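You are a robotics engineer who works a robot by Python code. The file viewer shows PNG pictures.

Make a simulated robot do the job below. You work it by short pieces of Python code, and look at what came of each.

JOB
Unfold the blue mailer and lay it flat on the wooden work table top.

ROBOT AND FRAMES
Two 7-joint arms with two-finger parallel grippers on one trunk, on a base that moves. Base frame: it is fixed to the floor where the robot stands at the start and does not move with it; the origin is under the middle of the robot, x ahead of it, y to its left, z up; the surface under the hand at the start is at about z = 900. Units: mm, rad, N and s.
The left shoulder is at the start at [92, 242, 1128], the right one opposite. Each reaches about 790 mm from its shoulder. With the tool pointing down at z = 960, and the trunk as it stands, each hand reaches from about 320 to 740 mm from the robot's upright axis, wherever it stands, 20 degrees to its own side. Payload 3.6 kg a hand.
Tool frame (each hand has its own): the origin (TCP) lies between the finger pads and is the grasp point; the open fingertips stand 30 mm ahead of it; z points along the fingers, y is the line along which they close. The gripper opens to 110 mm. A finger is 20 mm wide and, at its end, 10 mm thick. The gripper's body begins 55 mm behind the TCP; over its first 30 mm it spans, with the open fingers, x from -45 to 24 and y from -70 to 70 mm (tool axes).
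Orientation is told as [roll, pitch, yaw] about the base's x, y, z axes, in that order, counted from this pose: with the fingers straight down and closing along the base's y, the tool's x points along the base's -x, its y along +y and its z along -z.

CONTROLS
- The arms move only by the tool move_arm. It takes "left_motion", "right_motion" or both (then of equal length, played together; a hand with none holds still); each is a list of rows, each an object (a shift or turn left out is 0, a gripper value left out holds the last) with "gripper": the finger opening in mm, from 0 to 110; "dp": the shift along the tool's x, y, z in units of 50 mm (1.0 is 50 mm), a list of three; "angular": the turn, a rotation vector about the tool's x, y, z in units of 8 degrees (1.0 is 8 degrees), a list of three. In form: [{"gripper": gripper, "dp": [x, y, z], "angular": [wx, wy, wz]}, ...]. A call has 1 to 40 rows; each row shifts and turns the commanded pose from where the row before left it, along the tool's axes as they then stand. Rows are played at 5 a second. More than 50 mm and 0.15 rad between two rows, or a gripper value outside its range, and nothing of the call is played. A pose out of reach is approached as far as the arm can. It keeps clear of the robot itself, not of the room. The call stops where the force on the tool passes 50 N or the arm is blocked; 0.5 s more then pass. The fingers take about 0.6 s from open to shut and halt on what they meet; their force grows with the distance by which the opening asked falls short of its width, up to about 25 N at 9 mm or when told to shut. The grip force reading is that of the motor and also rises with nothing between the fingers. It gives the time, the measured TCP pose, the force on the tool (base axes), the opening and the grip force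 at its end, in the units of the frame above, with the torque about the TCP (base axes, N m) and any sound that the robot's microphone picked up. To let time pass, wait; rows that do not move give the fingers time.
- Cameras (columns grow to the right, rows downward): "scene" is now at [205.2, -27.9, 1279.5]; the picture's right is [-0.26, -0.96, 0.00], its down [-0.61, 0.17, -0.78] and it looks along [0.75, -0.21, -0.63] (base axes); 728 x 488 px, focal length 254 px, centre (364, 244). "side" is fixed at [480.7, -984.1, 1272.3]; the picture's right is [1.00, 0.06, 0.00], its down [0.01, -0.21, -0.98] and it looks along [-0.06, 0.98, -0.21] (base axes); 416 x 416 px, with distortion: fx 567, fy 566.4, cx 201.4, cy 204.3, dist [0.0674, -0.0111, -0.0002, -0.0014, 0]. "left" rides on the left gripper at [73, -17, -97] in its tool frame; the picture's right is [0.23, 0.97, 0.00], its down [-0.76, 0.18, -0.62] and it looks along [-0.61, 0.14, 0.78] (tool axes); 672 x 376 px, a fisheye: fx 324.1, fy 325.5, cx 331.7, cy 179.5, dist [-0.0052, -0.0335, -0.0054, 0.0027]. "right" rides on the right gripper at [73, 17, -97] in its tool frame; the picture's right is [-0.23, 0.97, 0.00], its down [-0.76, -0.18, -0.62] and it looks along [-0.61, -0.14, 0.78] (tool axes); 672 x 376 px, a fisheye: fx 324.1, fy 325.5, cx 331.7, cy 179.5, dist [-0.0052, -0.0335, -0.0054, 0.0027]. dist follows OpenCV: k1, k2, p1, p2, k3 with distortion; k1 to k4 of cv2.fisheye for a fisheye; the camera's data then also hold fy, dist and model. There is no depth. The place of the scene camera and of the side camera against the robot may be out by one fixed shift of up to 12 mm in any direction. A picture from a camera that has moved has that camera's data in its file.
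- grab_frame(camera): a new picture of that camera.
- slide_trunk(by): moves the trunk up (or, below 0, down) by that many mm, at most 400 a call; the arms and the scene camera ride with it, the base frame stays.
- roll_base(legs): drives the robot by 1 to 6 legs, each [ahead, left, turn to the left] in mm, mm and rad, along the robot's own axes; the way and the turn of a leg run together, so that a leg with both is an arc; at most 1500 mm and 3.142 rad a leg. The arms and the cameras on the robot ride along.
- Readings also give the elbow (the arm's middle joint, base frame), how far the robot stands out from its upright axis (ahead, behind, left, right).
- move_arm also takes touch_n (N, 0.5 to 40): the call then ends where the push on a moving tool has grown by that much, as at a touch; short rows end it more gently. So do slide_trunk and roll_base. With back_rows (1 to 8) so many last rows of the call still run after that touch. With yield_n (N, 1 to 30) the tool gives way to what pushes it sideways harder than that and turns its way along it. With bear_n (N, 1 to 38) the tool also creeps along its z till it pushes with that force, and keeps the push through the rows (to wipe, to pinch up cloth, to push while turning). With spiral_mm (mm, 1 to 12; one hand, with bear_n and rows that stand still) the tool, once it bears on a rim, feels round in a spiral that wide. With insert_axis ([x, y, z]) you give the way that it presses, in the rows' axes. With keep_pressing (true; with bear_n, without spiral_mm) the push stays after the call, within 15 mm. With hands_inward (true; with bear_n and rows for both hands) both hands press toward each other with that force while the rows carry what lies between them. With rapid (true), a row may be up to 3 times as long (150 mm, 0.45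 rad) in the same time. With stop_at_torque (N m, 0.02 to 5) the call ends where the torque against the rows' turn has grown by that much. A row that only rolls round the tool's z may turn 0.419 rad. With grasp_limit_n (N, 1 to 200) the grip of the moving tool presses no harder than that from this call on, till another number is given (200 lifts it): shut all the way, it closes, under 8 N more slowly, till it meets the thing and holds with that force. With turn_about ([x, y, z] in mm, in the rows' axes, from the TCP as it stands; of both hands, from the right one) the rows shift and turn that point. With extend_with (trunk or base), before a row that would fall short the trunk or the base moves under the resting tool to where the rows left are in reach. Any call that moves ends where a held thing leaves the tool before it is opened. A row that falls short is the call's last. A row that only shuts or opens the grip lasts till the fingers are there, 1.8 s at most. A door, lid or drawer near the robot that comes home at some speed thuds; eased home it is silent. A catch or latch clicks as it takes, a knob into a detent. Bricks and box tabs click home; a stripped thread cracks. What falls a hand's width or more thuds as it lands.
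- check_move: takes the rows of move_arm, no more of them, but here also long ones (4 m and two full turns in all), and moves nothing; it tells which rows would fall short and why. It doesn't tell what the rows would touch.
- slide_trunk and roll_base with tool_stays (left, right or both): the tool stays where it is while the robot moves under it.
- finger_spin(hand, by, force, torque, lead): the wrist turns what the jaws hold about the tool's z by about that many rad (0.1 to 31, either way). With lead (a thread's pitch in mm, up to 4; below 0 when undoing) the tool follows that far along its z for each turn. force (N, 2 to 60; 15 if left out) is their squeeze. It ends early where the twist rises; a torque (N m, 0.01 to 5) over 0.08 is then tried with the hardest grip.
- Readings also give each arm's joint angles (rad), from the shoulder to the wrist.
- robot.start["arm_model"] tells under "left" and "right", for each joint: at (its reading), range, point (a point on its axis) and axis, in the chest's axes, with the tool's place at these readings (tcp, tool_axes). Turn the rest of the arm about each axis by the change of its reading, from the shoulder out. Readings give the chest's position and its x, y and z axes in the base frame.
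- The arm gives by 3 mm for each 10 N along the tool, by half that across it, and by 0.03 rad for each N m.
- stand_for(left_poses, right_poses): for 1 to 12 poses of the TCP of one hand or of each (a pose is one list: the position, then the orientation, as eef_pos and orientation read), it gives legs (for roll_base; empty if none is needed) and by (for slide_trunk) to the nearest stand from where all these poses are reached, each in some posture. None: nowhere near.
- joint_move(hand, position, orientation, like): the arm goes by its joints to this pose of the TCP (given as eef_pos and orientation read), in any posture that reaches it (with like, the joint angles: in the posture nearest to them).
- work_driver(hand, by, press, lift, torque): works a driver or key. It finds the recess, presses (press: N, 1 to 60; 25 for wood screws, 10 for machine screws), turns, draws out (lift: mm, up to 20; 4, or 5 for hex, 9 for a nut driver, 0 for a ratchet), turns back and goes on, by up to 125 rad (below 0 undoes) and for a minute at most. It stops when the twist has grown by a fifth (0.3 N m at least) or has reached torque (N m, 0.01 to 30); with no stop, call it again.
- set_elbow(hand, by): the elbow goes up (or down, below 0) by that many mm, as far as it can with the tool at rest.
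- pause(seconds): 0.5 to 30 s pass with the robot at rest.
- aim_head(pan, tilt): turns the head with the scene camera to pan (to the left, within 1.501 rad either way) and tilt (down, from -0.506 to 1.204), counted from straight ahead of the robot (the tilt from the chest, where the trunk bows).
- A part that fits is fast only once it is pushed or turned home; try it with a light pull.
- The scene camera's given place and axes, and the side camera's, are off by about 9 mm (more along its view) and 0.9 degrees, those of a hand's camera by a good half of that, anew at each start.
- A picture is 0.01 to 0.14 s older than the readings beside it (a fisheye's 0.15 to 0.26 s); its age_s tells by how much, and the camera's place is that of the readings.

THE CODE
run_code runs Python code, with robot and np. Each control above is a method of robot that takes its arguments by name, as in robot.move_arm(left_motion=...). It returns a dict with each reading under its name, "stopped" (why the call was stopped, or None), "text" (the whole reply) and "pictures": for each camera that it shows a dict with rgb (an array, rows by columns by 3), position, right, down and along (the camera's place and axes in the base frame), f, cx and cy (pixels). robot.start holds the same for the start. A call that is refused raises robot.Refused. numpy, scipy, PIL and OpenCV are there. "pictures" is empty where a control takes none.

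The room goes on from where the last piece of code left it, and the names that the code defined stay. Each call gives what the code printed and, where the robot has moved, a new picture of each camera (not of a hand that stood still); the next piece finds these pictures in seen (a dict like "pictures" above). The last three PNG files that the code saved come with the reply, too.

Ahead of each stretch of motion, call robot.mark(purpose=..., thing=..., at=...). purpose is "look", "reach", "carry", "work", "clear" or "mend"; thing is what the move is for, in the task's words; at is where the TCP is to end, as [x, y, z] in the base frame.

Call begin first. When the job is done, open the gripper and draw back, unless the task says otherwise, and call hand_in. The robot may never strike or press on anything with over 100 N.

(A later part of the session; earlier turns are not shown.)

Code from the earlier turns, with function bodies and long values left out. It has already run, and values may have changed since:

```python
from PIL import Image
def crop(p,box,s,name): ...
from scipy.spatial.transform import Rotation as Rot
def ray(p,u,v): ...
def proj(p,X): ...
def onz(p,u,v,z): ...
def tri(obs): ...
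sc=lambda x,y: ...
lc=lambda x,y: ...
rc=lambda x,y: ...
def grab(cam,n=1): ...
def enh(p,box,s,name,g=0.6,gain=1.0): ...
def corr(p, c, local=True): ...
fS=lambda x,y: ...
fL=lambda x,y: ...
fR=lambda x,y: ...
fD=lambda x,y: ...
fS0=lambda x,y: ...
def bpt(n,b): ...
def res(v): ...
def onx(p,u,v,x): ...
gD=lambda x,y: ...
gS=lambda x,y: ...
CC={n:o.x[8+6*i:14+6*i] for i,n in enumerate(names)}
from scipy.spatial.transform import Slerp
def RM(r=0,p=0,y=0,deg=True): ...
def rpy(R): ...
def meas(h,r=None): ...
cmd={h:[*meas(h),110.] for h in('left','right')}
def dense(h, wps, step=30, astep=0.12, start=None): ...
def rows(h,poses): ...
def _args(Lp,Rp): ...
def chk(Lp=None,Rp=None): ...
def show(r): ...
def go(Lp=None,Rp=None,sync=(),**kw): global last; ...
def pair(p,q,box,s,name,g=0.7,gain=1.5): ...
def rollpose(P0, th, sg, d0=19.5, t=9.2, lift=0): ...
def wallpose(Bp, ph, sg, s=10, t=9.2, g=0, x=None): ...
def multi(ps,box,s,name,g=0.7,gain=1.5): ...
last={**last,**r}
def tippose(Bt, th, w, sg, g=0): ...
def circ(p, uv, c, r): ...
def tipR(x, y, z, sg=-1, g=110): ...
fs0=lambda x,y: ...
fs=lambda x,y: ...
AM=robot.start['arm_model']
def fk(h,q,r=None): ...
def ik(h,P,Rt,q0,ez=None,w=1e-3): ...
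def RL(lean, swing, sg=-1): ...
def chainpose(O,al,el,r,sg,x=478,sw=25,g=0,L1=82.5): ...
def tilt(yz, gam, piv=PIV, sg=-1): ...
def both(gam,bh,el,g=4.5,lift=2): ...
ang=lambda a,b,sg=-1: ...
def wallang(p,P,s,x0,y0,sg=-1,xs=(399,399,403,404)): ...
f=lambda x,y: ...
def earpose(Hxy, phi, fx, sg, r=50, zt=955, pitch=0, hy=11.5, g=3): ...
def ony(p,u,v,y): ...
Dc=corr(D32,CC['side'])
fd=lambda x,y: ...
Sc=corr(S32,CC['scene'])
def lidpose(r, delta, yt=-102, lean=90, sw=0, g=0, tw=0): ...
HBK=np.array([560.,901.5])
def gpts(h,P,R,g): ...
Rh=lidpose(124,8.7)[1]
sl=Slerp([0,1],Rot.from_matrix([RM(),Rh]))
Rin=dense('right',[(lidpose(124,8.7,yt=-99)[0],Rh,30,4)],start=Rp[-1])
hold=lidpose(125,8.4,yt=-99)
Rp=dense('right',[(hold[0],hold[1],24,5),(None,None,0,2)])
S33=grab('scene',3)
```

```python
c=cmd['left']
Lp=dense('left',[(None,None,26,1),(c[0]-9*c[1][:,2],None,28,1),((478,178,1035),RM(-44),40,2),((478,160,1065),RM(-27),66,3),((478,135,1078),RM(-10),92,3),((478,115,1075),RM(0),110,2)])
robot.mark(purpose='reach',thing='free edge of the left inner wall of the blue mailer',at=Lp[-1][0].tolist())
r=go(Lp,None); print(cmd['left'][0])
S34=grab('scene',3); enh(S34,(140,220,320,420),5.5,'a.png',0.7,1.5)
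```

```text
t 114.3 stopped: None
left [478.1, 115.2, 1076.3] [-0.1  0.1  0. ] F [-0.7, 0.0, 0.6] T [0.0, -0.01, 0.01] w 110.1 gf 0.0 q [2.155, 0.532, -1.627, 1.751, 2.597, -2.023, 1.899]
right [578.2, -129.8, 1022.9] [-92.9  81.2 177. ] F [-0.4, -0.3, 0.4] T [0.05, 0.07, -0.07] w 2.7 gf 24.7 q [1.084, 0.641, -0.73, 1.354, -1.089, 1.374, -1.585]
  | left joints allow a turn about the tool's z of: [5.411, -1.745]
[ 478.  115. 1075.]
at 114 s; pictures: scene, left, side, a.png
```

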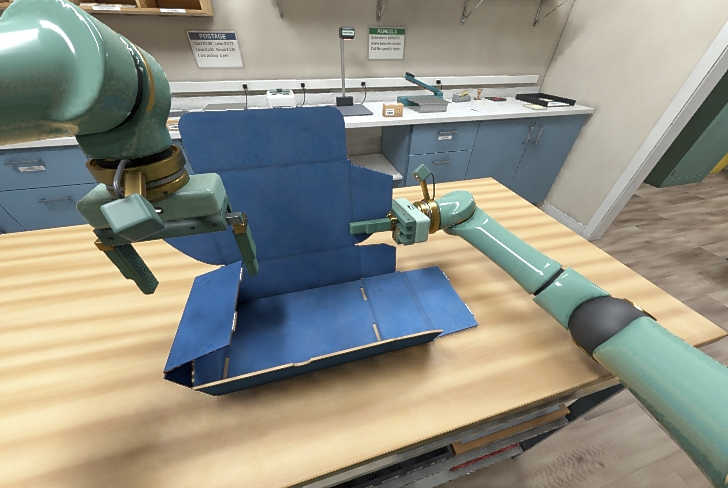

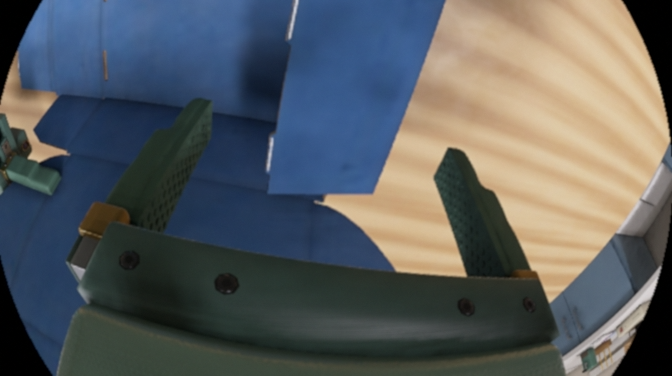

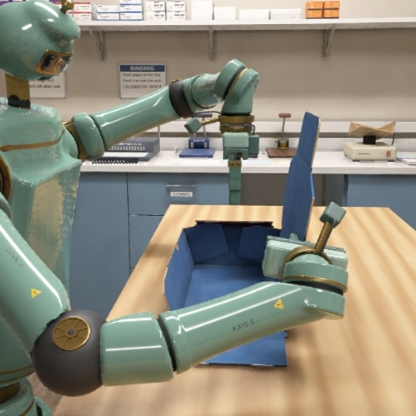

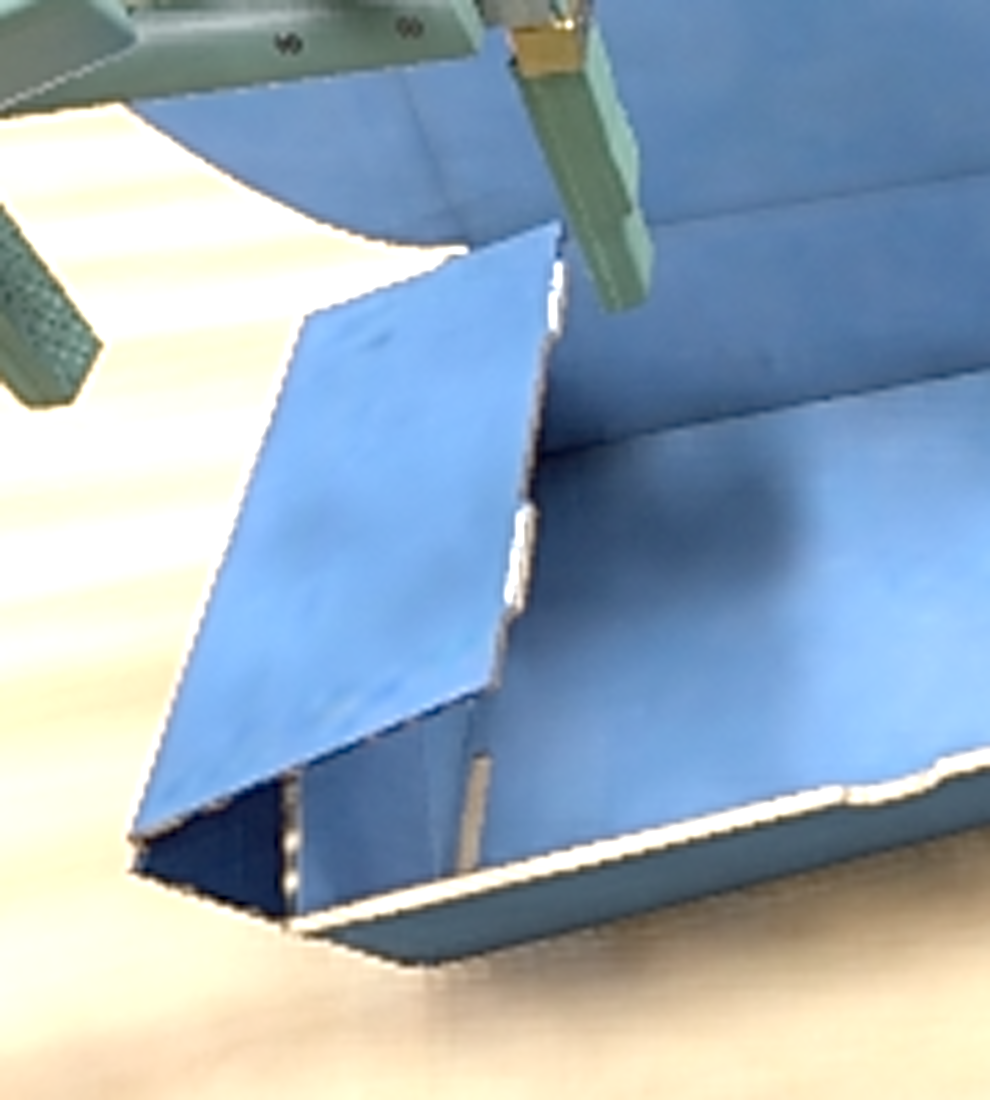

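```python
wallang(S34,[(410,965),(133,872),(133,838),(492,682)],5.5,140,220,sg=1)
Sc=corr(S34,CC['scene']); f=lambda x,y:(140+x/5.5-.5,220+y/5.5-.5)
print(onz(Sc,*f(410,965),901),tri([(Sc,*f(560,222)),(corr(seen['left'],CC['left']),269,193)]),tri([(Sc,*f(305,318)),(corr(seen['left'],CC['left']),373,193)]))
print('front wall top',ony(Sc,*f(290,927),131.5))
OL=(134.,901.5)
ql=np.array(last['left_joint angles'])
for sw in (0,25):
  for al,el in [(65,90),(80,28),(3,30)]:
    P=chainpose(OL,al,el,77,1,sw=sw); q,e,ea,elb=ik('left',P[0],P[1],ql,ez=1080); print(sw,al,el,P[0],np.round(q,2).tolist(),round(e,1),round(ea,1),elb)
```

```text
[[ 399.   139.8  898.9]
 [ 399.   171.   971.9]
 [ 403.   169.3  978.5]
 [ 404.    88.8 1004.1]]
outer 66.81977068918577 inner 162.37471914990408 len 79.34382783212361 84.48114003088315
[398. 139. 901.] (array([ 555.8,   87.7, 1006.3]), [0.6, 0.6]) (array([560.6, 166.9, 981.4]), [0.7, 0.7])
front wall top [373.5 131.5 979.6]
0 65 90 [ 478.   170.3 1059.6] [1.67, 0.61, -1.04, 1.84, 2.86, -2.81, 2.47] 0.0 0.0 [ 362.   399.5 1116.1]
0 80 28 [ 478.   220.1 1024.2] [1.31, 1.19, -1.05, 1.83, 2.76, -1.34, 0.8] 0.0 0.0 [ 223.5  521.6 1080.1]
0 3 30 [478.  289.3 946.2] [1.25, 1.26, -1.2, 1.65, 2.86, -1.41, 0.49] 0.0 0.0 [ 201.6  530.7 1078.8]
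25 65 90 [ 478.   170.3 1059.6] [1.51, 0.65, -0.89, 2.18, 2.39, -2.73, 2.43] 0.0 0.0 [ 349.8  412.3 1080.4]
25 80 28 [ 478.   220.1 1024.2] [0.93, 1.36, -0.73, 2.17, 2.19, -0.74, 0.93] 0.0 0.0 [ 165.   542.3 1080.4]
25 3 30 [478.  289.3 946.2] [0.52, 1.43, -0.55, 1.99, 2.51, -0.74, 0.38] 0.0 0.0 [ 134.4  548.2 1080.6]
at 114 s; pictures: none, as the robot has not moved
```

```python
OL=(135.,901.5)
def cl(al,el,g=6,r=77,sw=None):
    if sw is None: sw=float(np.interp(el,[30,90],[20,0]))
    return chainpose(OL,al,el,r,1,sw=sw,g=g)
Ri=RL(-45,0,1); print(np.round(Ri[:,2],2))
Lp=dense('left',[((478,92,1066),RL(-22,0,1),66,3),((478,70,1043),Ri,42,4),((478,95,1018),Ri,42,2)])
seq=[cl(67,135,30),cl(67,135,6)]+[cl(al,el) for al,el in zip(np.linspace(68,81,14),np.linspace(128,25,14))]
t=robot.check_move(**_args(Lp+seq,None))['text']; print(t)
if t.startswith('every row'):
    robot.mark(purpose='reach',thing='left inner wall of the blue mailer',at=Lp[-1][0].tolist())
    r=go(Lp,None)
```

```text
[ 0.   0.7 -0.7]
left hand would fall short: row 7 (row 7: joint 5 at its end (1 is at the shoulder); short by 8.0 mm and 0.105 rad; another posture of the arm reaches the last pose; with extend_with the robot looks for a place from which the rows are in reach)
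at 114 s; pictures: scene, side
```

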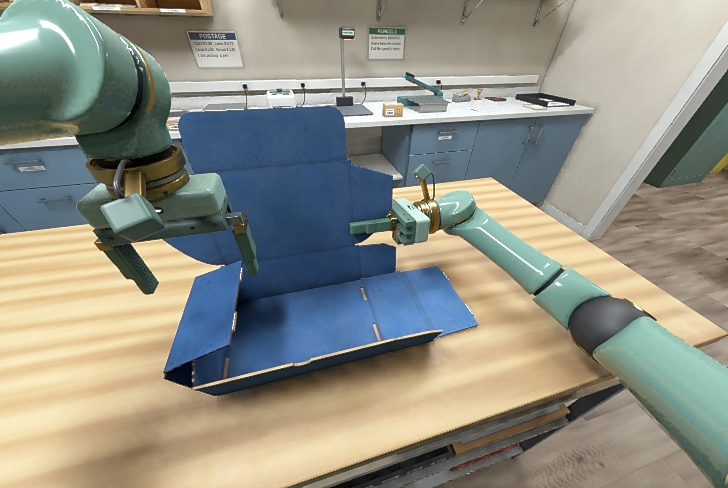

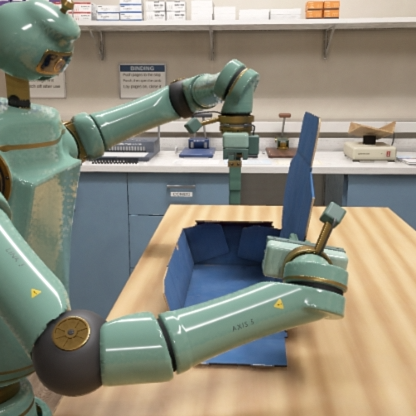

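```python
def insertpath(lean,sw,E=np.array([87.,1005.]),w=42,x=478):
    a=np.radians(lean); zt=np.array([np.sin(a),-np.cos(a)]); n=np.array([np.cos(a),np.sin(a)])
    tip=E-6*n+22*zt; T=tip+w/2*n-30*zt; Ri=RL(-lean,sw,1)
    return dense('left',[((x,(115+T[0]-20)/2,1068),RL(-lean/2,sw/2,1),70,3),((x,*(T-32*zt)),Ri,w,3),((x,*T),Ri,w,2)])
for lean,sw in [(40,0),(36,0),(40,-10),(40,10),(32,0)]:
    Lp=insertpath(lean,sw)
    seq=[cl(67,90+lean,30,sw=sw),cl(67,90+lean,6,sw=sw)]+[cl(al,el,sw=s_) for al,el,s_ in zip(np.linspace(68,81,14),np.linspace(84+lean,25,14),np.linspace(sw,20,14))]
    print(lean,sw,Lp[-1][0],robot.check_move(**_args(Lp+seq,None))['text'][:150])
```

```text
40 0 [ 478.    93.3 1020.8] every row is in reach
36 0 [ 478.    94.4 1020.3] every row is in reach
40 -10 [ 478.    93.3 1020.8] left hand would fall short: row 4, 5, 6 (row 4: joint 5 at its end (1 is at the shoulder); short by 7.0 mm and 0.07 rad; another posture of the arm re
40 10 [ 478.    93.3 1020.8] every row is in reach
32 0 [ 478.    95.5 1019.7] every row is in reach
at 114 s; pictures: scene, side
```

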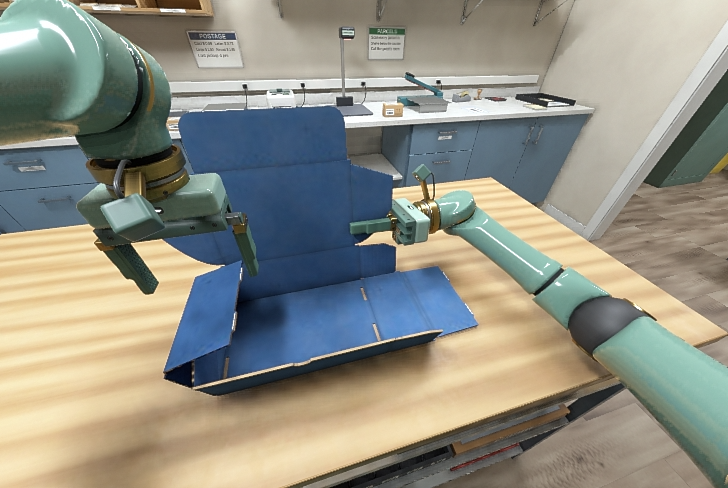

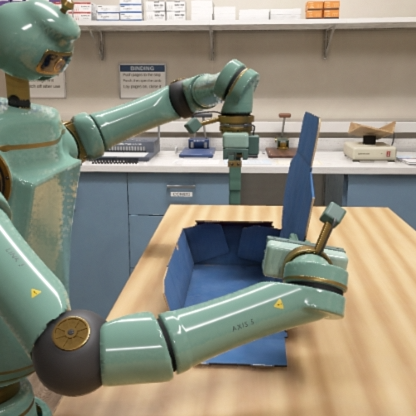

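```python
Lp=insertpath(40,10)
robot.mark(purpose='reach',thing='left inner wall of the blue mailer',at=Lp[-1][0].tolist())
r=go(Lp,None)
c=cmd['left']; tgt=cl(67,130,16,sw=10)
Lp=dense('left',[(tgt[0],tgt[1],16,3)])+[cl(al,el,g,sw=s_) for al,el,g,s_ in [(67,124,7,10),(68,117,7,11),(69,110,7,11),(70,103,7,12),(71,96,7,12),(72,89,7,13)]]
robot.mark(purpose='work',thing='left inner wall of the blue mailer: unroll it',at=Lp[-1][0].tolist())
r=go(Lp,None)
S35=grab('scene',3); enh(S35,(100,180,320,420),4.5,'a.png',0.7,1.5)
```

```text
t 116.4 stopped: None
left [477.3, 93.4, 1021.1] [40.2 -7.6 -6.5] F [-0.5, -0.7, -0.2] T [-0.01, -0.02, -0.04] w 42.0 gf 0.1 q [2.293, 0.054, -2.035, 1.681, 2.601, -2.246, 2.162]
right [578.2, -129.8, 1022.9] [-92.9  81.2 177. ] F [0.3, -1.0, 0.6] T [0.07, 0.0, -0.01] w 2.7 gf 25.1 q [1.086, 0.642, -0.73, 1.358, -1.089, 1.372, -1.58]
  | left joints allow a turn about the tool's z of: [5.585, -1.396]
t 118.7 stopped: None
left [477.1, 163.5, 1062.7] [ -1.  -12.7   0. ] F [-1.2, 0.5, -0.1] T [0.13, -0.02, -0.02] w 8.4 gf 4.1 q [2.117, 0.749, -1.588, 2.011, 2.306, -1.916, 1.881]
right [578.8, -129.9, 1022.5] [-92.5  81.2 177.4] F [1.2, -0.8, 0.3] T [-0.01, 0.06, -0.02] w 2.7 gf 25.3 q [1.082, 0.639, -0.731, 1.351, -1.091, 1.375, -1.588]
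  | left joints allow a turn about the tool's z of: [5.411, -1.745]
at 119 s; pictures: scene, left, side, a.png
```

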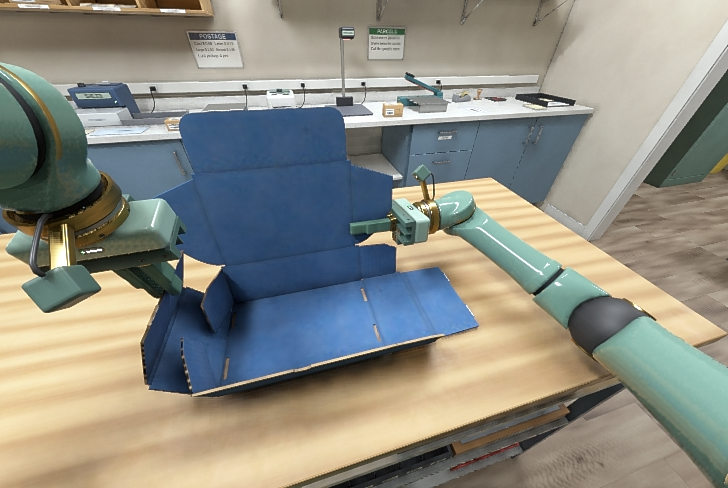

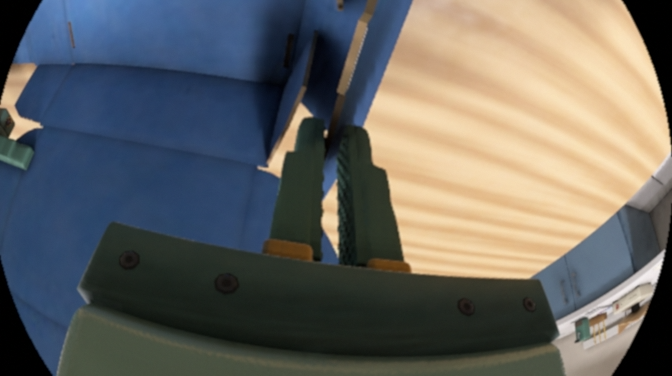

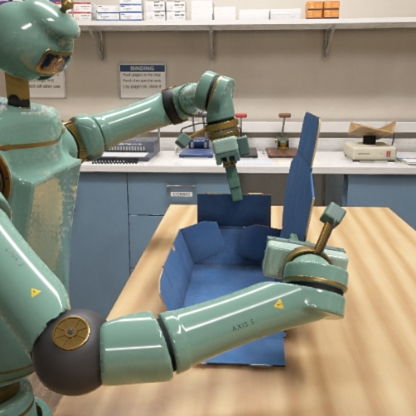

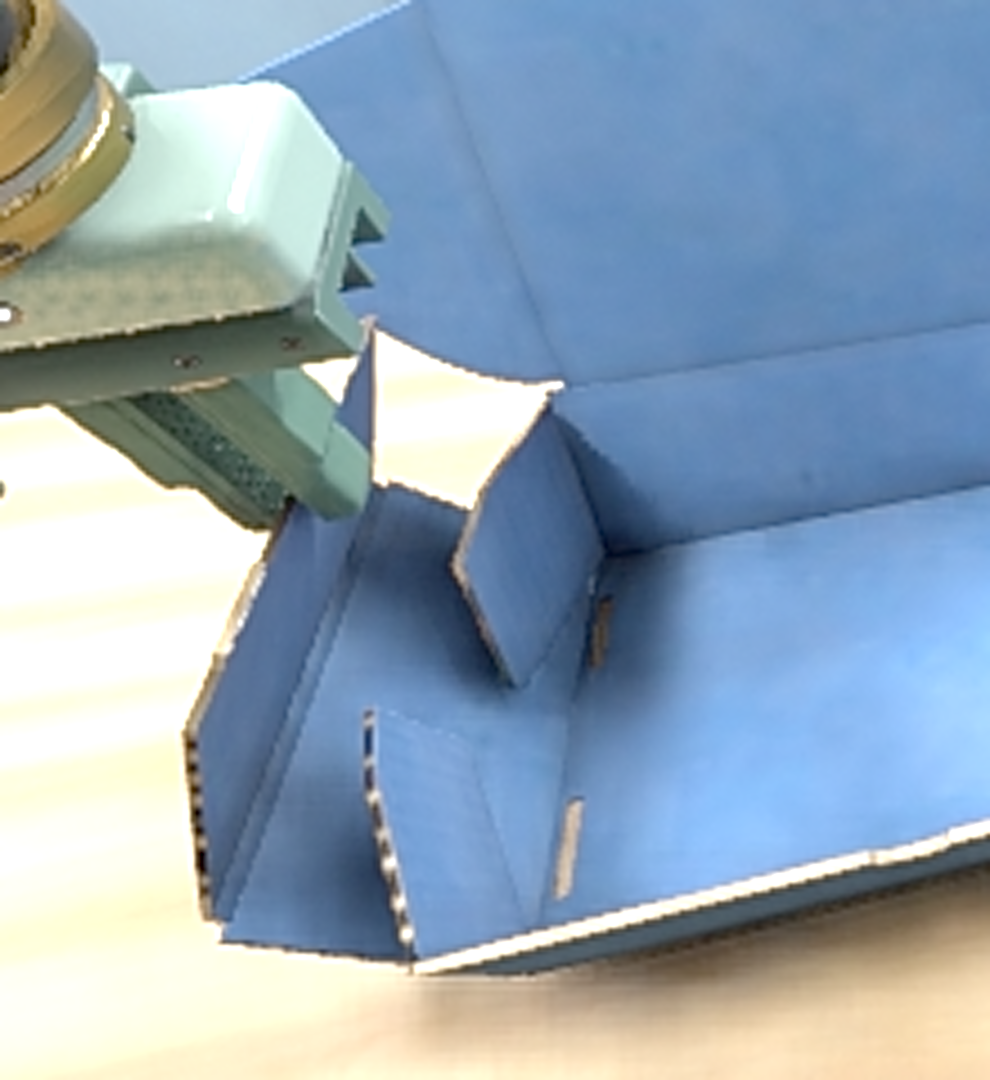

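```python
wallang(S35,[(520,975),(222,940),(205,915),(188,735)],4.5,100,180,sg=1)
D35=grab('side',3); enh(D35,(160,160,300,290),7,'a.png',0.7,1.4)
L35=grab('left',3); enh(L35,(240,0,440,220),4.5,'b.png',0.7,1.6)
Sc=corr(S35,CC['scene']); Dc=corr(D35,CC['side']); f=lambda x,y:(100+x/4.5-.5,180+y/4.5-.5)
print(tri([(Sc,*f(188,735)),(Dc,197,194)]),tri([(Sc,*f(372,320)),(Dc,270.5,195.5)]))
```

```text
[[ 399.   139.8  895. ]
 [ 399.   193.5  957.5]
 [ 403.   195.3  965. ]
 [ 404.   163.8 1040.5]]
outer 49.39104112385721 inner 112.69950506727055 len 82.4217412228719 81.79147389333427
(array([ 401.9,  161.7, 1043.3]), [0.1, 0.1]) (array([ 553.1,  159.7, 1042.9]), [1.2, 1.2])
at 119 s; pictures: a.png, b.png
```

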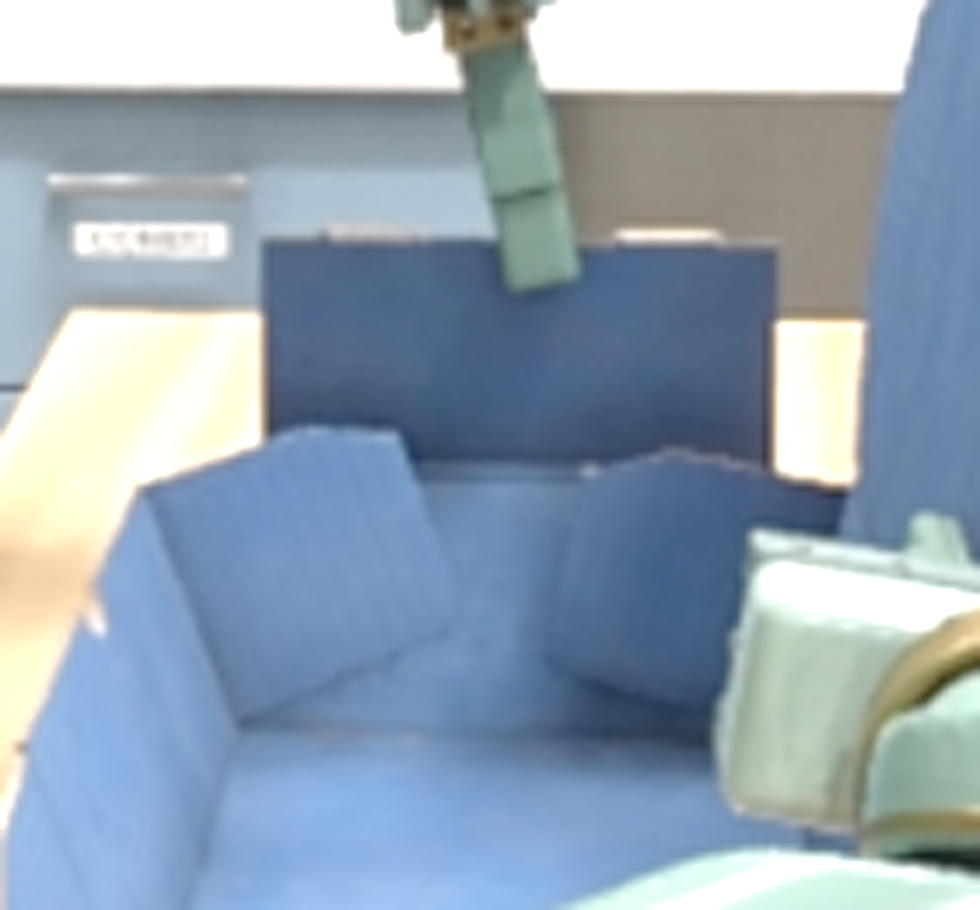

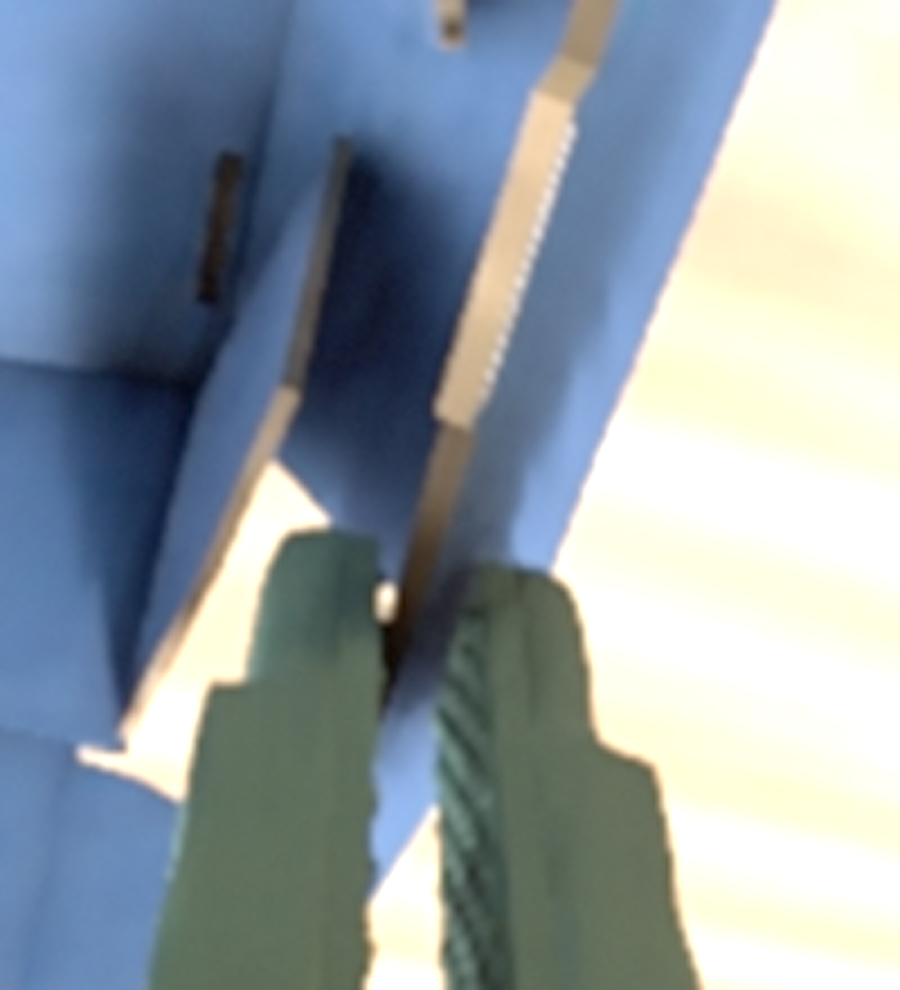

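```python
tgt=cl(48,104,20,r=72,sw=13)
Lp=dense('left',[(cmd['left'][0]+[0,3,-4],None,20,1),(tgt[0],tgt[1],20,3),(None,None,0,2)])
robot.mark(purpose='mend',thing='left inner wall of the blue mailer: deeper grip',at=tgt[0].tolist())
r=go(Lp,None)
Lp=[cl(al,el,0,r=r_,sw=s_) for al,el,r_,s_ in zip(np.linspace(50,80,13),np.linspace(100,28,13),np.linspace(72.5,74.5,13),np.linspace(13,13,13))]
t=robot.check_move(**_args(Lp,None))['text']; print(t)
if t.startswith('every row'):
    robot.mark(purpose='work',thing='double crease of the left side wall of the blue mailer: bend it back',at=Lp[-1][0].tolist())
    r=go(Lp,None,grasp_limit_n=9); print(last['left_elbow'])
    S36=grab('scene',3); enh(S36,(80,200,300,420),5,'a.png',0.7,1.5)
```

```text
t 120.6 stopped: None
left [477.7, 176.7, 1040.4] [ 15.  -12.4  -3.3] F [-1.1, 6.1, 4.4] T [0.61, 0.01, 0.05] w 2.3 gf 24.5 q [2.162, 0.632, -1.74, 2.002, 2.32, -2.093, 2.012]
right [578.6, -131.4, 1023.9] [-91.6  81.4 178.4] F [0.6, -2.6, 0.8] T [-0.07, -0.02, 0.05] w 2.7 gf 25.0 q [1.084, 0.641, -0.733, 1.344, -1.093, 1.382, -1.597]
  | left joints allow a turn about the tool's z of: [5.585, -1.571]
every row is in reach
t 123.9 stopped: None
left [477.5, 218.9, 1022.7] [-62.3  -5.8  11.5] F [-0.7, 0.8, -2.4] T [0.18, 0.07, -0.03] w 2.5 gf 9.6 q [1.384, 1.323, -1.197, 2.009, 2.569, -0.946, 0.721]
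right [580.0, -129.5, 1023.6] [-94.9  81.1 175.2] F [0.1, -0.1, 0.3] T [0.2, 0.07, -0.03] w 2.7 gf 24.7 q [1.08, 0.635, -0.73, 1.344, -1.087, 1.381, -1.597]
  | left joints allow a turn about the tool's z of: [5.061, -2.443]
[189.9, 539.6, 1104.0]
at 124 s; pictures: scene, left, side, a.png
```

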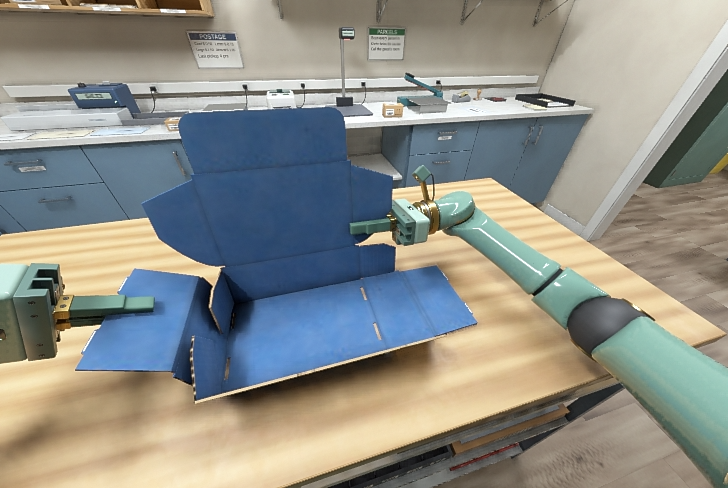

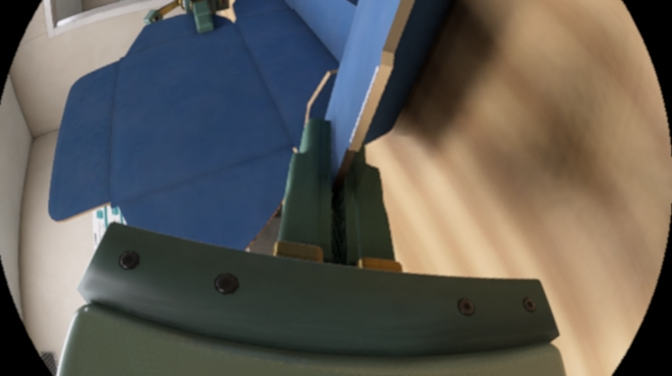

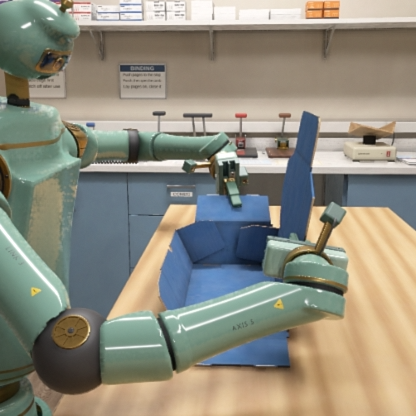

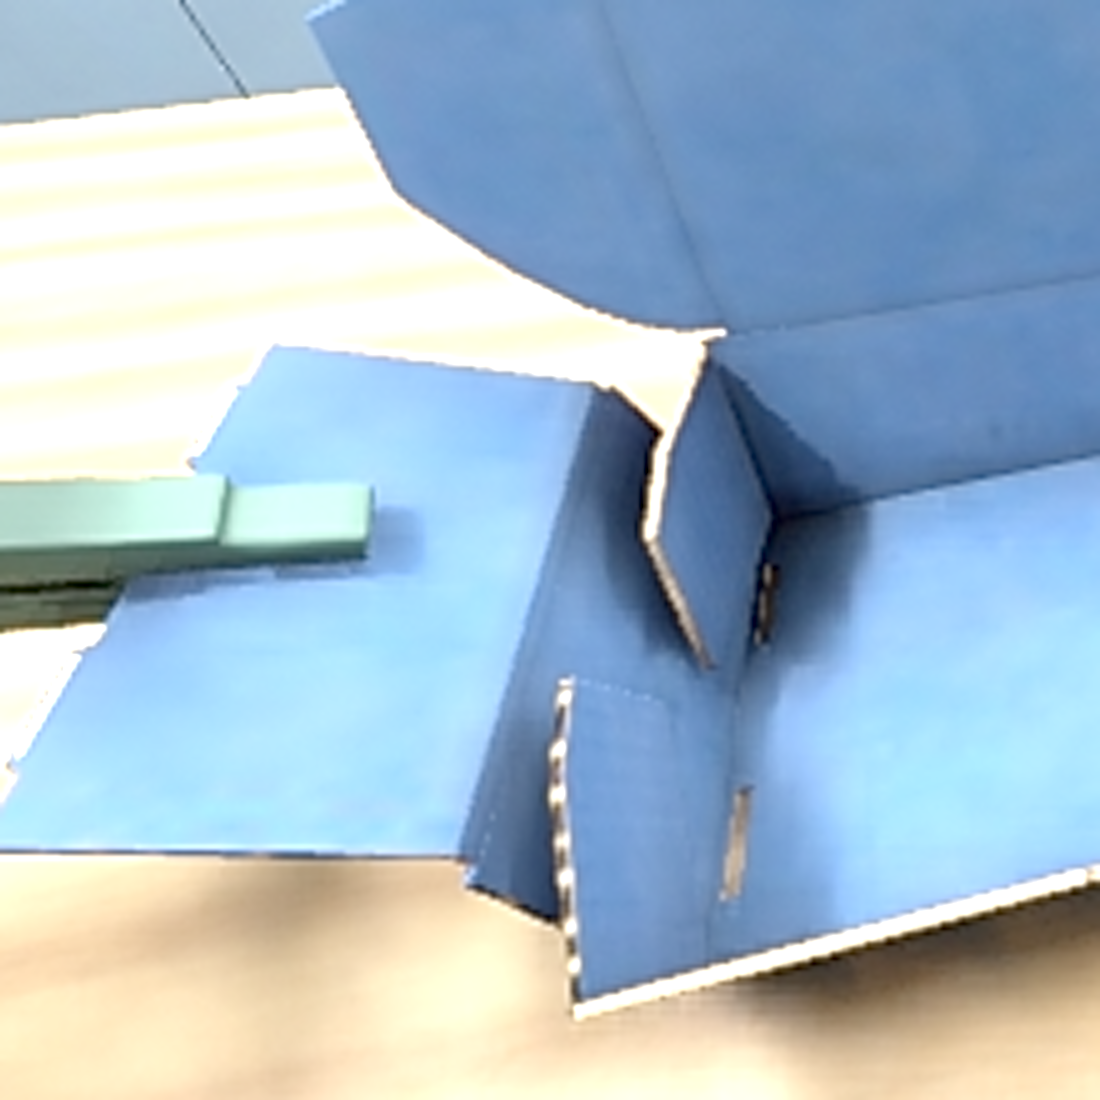

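```python
Sc=corr(S36,CC['scene']); f=lambda x,y:(80+x/5-.5,200+y/5-.5)
H1=onx(Sc,*f(468,885),399); H2=onx(Sc,*f(463,857),403); E=onx(Sc,76,370,404); O=np.array([399,137,901.5])
print(H1,H2,E,ang(O,H1,1),ang(H2,E,1),np.linalg.norm(H1-O))
Dc=corr(seen['side'],CC['side']); print(ony(Dc,159,282,-190),ony(Dc,176,232,131))
print('front top',ony(Sc,*f(578,1015),131.5))
```

```text
[399.  162.8 970.5] [403.  162.4 976.6] [ 404.   235.6 1018.8] 69.52720891545253 29.925336499671253 73.70474819758077
[ 369.6 -190.   979.7] [360.8 131.  970.1]
front top [361.8 131.5 968.1]
at 124 s; pictures: none, as the robot has not moved
```

```python
D36=grab('side',3); enh(D36,(150,180,300,330),7,'a.png',0.7,1.4); Dc=corr(D36,CC['side'])
print(tri([(Sc,76,370),(Dc,197,195.5)]),tri([(Sc,*f(273,346)),(Dc,268,196.5)]))
print(tri([(Sc,*f(463,857)),(Dc,195.5,221)]))
print(onz(Sc,*f(775,520),903),onz(Sc,*f(735,900),903),onz(Sc,*f(742,790),903))
Sc0=corr(S34,CC['scene']); f0=lambda x,y:(140+x/5.5-.5,220+y/5.5-.5); print(onz(Sc0,*f0(482,757),903))
```

```text
(array([ 397.5,  227.4, 1027.3]), [0.2, 0.2]) (array([ 551.8,  231.4, 1025.8]), [0.5, 0.5])
(array([398. , 157.2, 986.5]), [1.1, 1.1])
[558.  129.8 903. ] [414.7 125.2 903. ] [449.5 127.7 903. ]
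[450.3 128.  903. ]
at 124 s; pictures: a.png
```

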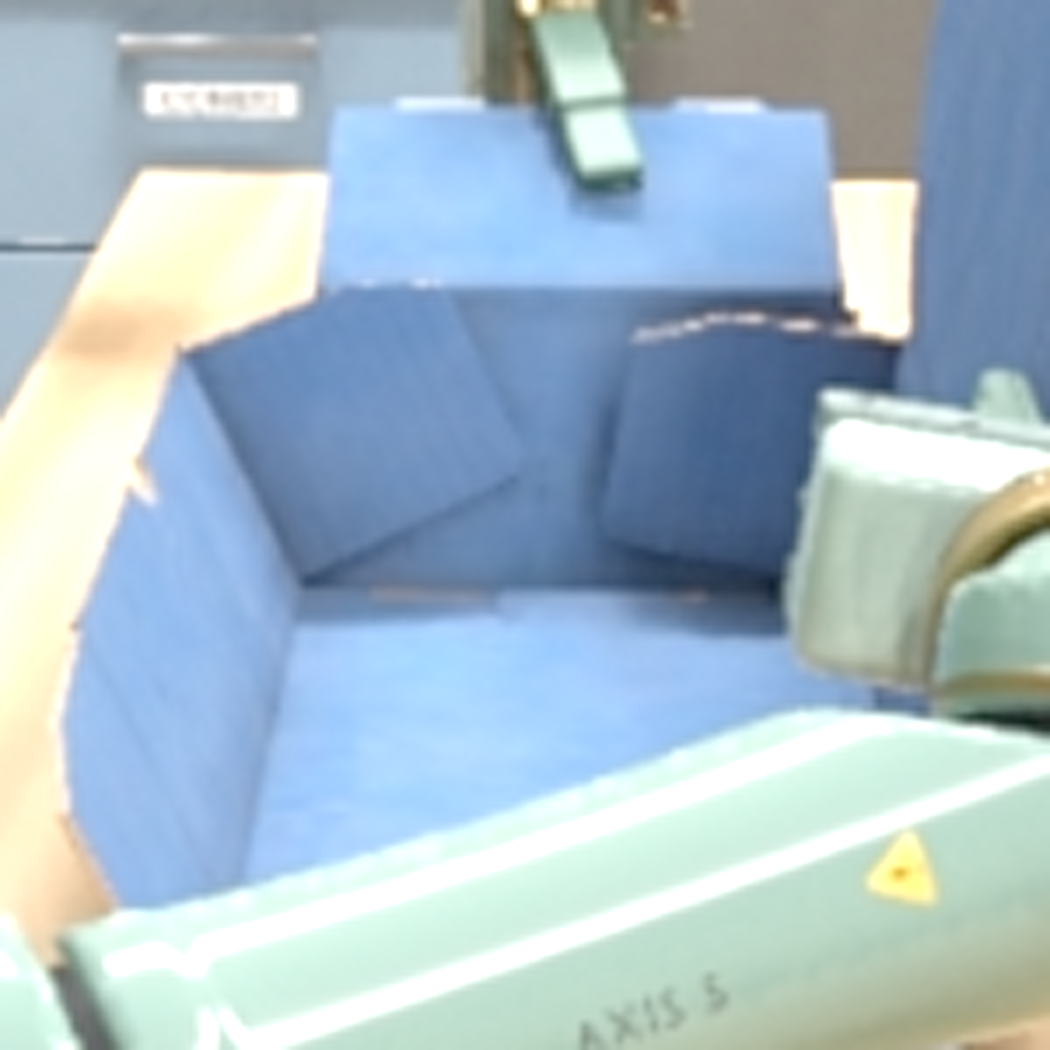

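```python
ps=grab('scene',4); pd=grab('side',4); pl=grab('left',2); pr=grab('right',2)
enh(ps,(150,100,560,400),3,'s.png',g=0.7)
enh(pd,(60,120,416,380),3,'d.png',g=0.7)
Image.fromarray(np.vstack([pl['rgb'],pr['rgb']])).resize((1008,1128)).save('h.png')
```

```text
at 124 s; pictures: s.png, d.png, h.png
```

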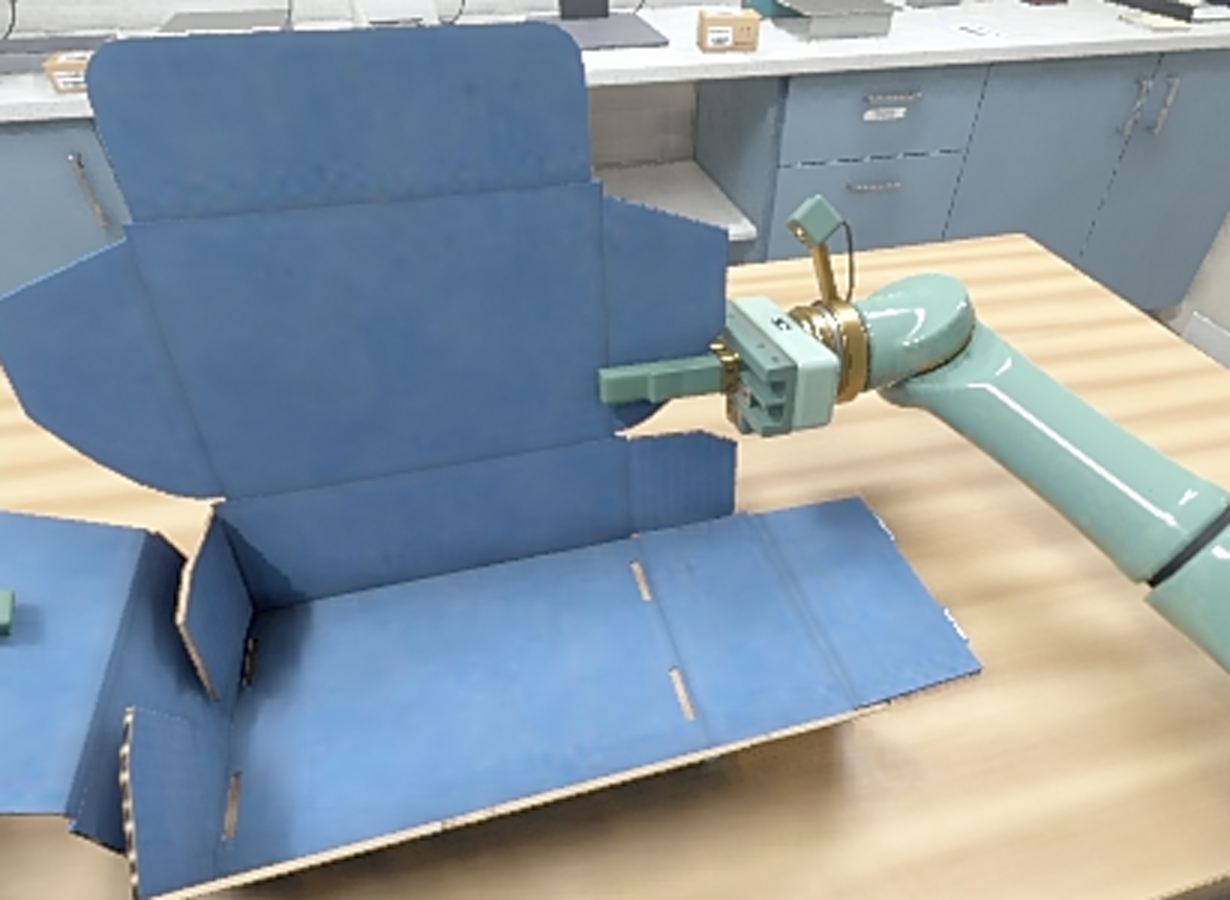

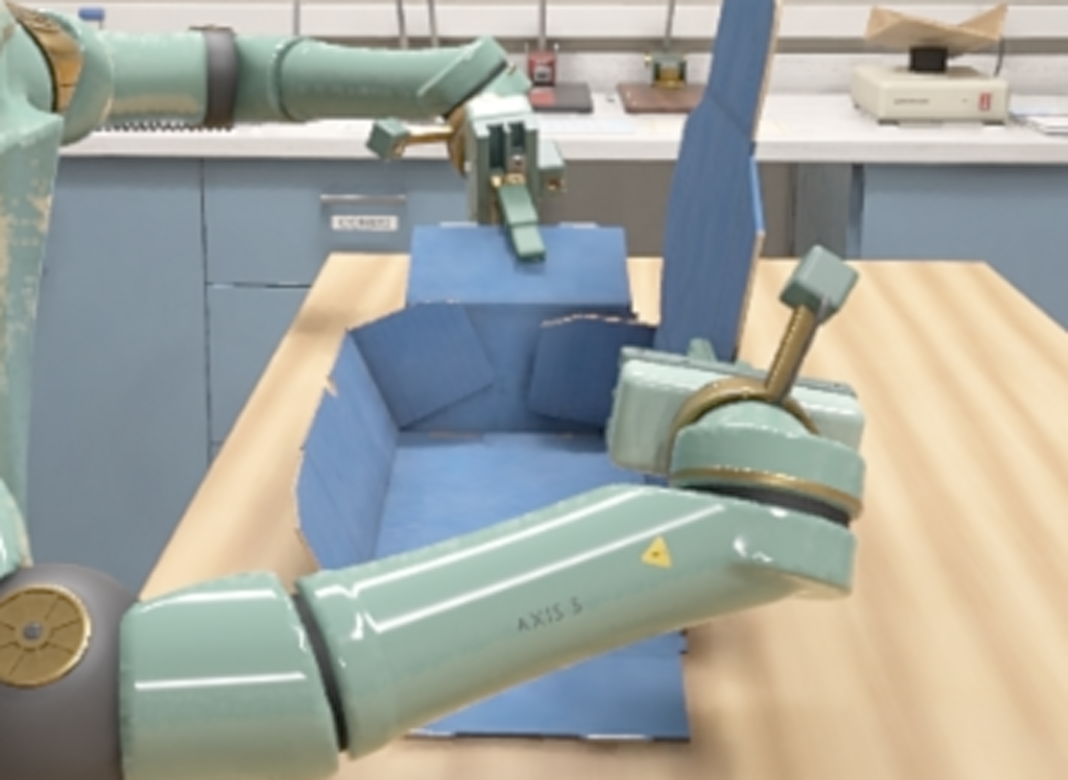

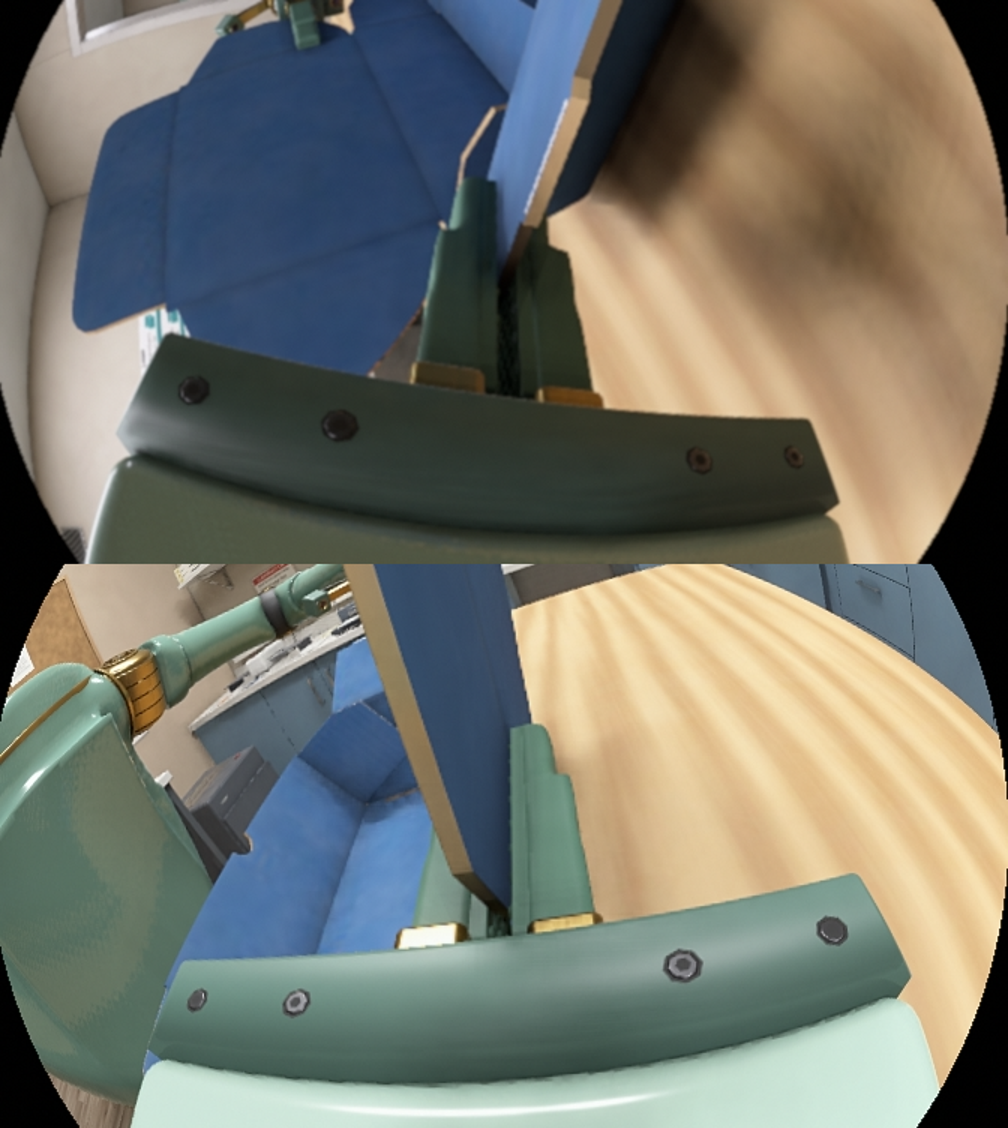

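```python
W=[cl(80,23,0,r=74.5,sw=13),cl(68,27,0,r=74.5,sw=13),cl(55,30,0,r=74.5,sw=13),cl(42,32,0,r=74.5,sw=13),cl(29,33,0,r=74.5,sw=13),cl(16,33,0,r=74.5,sw=13),cl(7,32,0,r=74.5,sw=13),cl(1.5,32,0,r=74.5,sw=13)]
q=np.array(last['left_joint angles'])
for w in W:
    q,e1,e2,el=ik('left',w[0],w[1],q)
    G=gpts('left',w[0],w[1],6)
    _,_,pts=fk('left',q)
    print(w[0],'minz',G[:,2].min().round(1),'q',q.round(2),round(e1,1),round(e2,1),'elbow',el.round(),'wrist',pts[5].round())
print(AM['left']['range'])
Lp=dense('left',W)
print(len(Lp)); chk(Lp);
```

```text
[ 478.   221.9 1016.9] minz 980.5 q [ 1.3  1.3 -1.2  2.   2.7 -0.9  0.6] 0.0 0.0 elbow [ 186.  539. 1097.] wrist [ 435.  392. 1089.]
[ 478.   236.7 1016.6] minz 985.0 q [ 1.3  1.4 -1.2  2.   2.6 -1.   0.6] 0.0 0.0 elbow [ 182.  541. 1103.] wrist [ 435.  402. 1101.]
[ 478.   251.6 1010.7] minz 982.9 q [ 1.3  1.4 -1.2  1.9  2.6 -1.   0.6] 0.0 0.0 elbow [ 177.  542. 1106.] wrist [ 435.  412. 1103.]
[ 478.   264.7 1000.1] minz 972.3 q [ 1.3  1.4 -1.2  1.9  2.6 -1.1  0.6] 0.0 0.0 elbow [ 173.  544. 1106.] wrist [ 435.  422. 1098.]
[478.  275.2 985.4] minz 957.2 q [ 1.3  1.4 -1.2  1.9  2.6 -1.1  0.6] 0.0 0.0 elbow [ 170.  544. 1105.] wrist [ 435.  430. 1086.]
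[478.  282.7 967.5] minz 939.3 q [ 1.3  1.4 -1.2  1.9  2.6 -1.   0.5] 0.0 0.0 elbow [ 168.  544. 1102.] wrist [ 435.  438. 1068.]
[478.  286.2 953.2] minz 925.4 q [ 1.2  1.4 -1.2  1.9  2.7 -1.   0.4] 0.0 0.0 elbow [ 168.  544. 1098.] wrist [ 435.  443. 1051.]
[478.  286.9 945. ] minz 917.2 q [ 1.2  1.4 -1.2  1.9  2.7 -1.   0.4] 0.0 0.0 elbow [ 169.  544. 1096.] wrist [ 435.  444. 1043.]
[[-1.15192, 2.96706], [-0.40143, 2.56563], [-2.56563, 2.56563], [0.03491, 2.51327], [-2.86234, 2.86234], [-2.86234, 2.86234], [-3.00197, 3.00197]]
8
every row is in reach
at 124 s; pictures: scene, side
```

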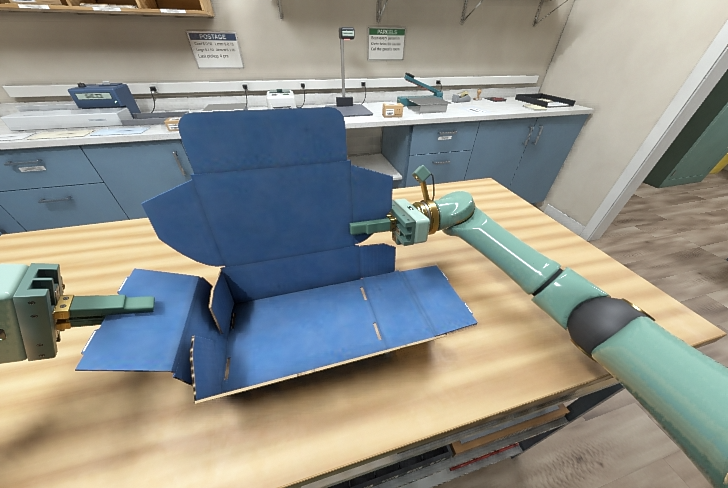

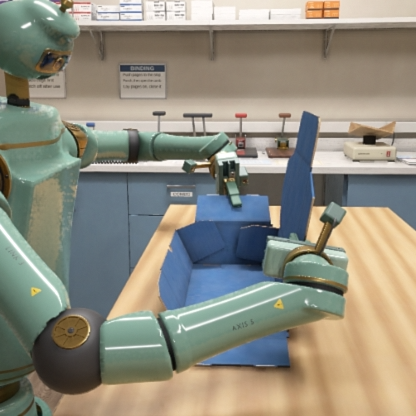

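```python
w=cl(80,21.5,0,r=74,sw=13)
robot.mark(purpose='work',thing='left side wall of the blue mailer',at=[float(v) for v in w[0]])
r=go(dense('left',[(*w,2)]))
ps=grab('scene',4)
enh(ps,(50,230,260,420),5,'s.png',g=0.7)
```

```text
t 124.8 stopped: None
left [477.5, 221.2, 1014.8] [-68.9  -4.5  12. ] F [-0.7, 0.2, -0.6] T [0.16, 0.07, -0.23] w 2.5 gf 9.6 q [1.276, 1.333, -1.166, 1.977, 2.731, -0.894, 0.515]
right [580.1, -129.7, 1023.3] [-94.3  81.3 176.1] F [1.1, -1.1, 0.3] T [0.16, -0.04, -0.03] w 2.7 gf 24.8 q [1.08, 0.635, -0.731, 1.344, -1.089, 1.381, -1.599]
  | left joints allow a turn about the tool's z of: [5.061, -2.618]
at 125 s; pictures: scene, left, side, s.png
```

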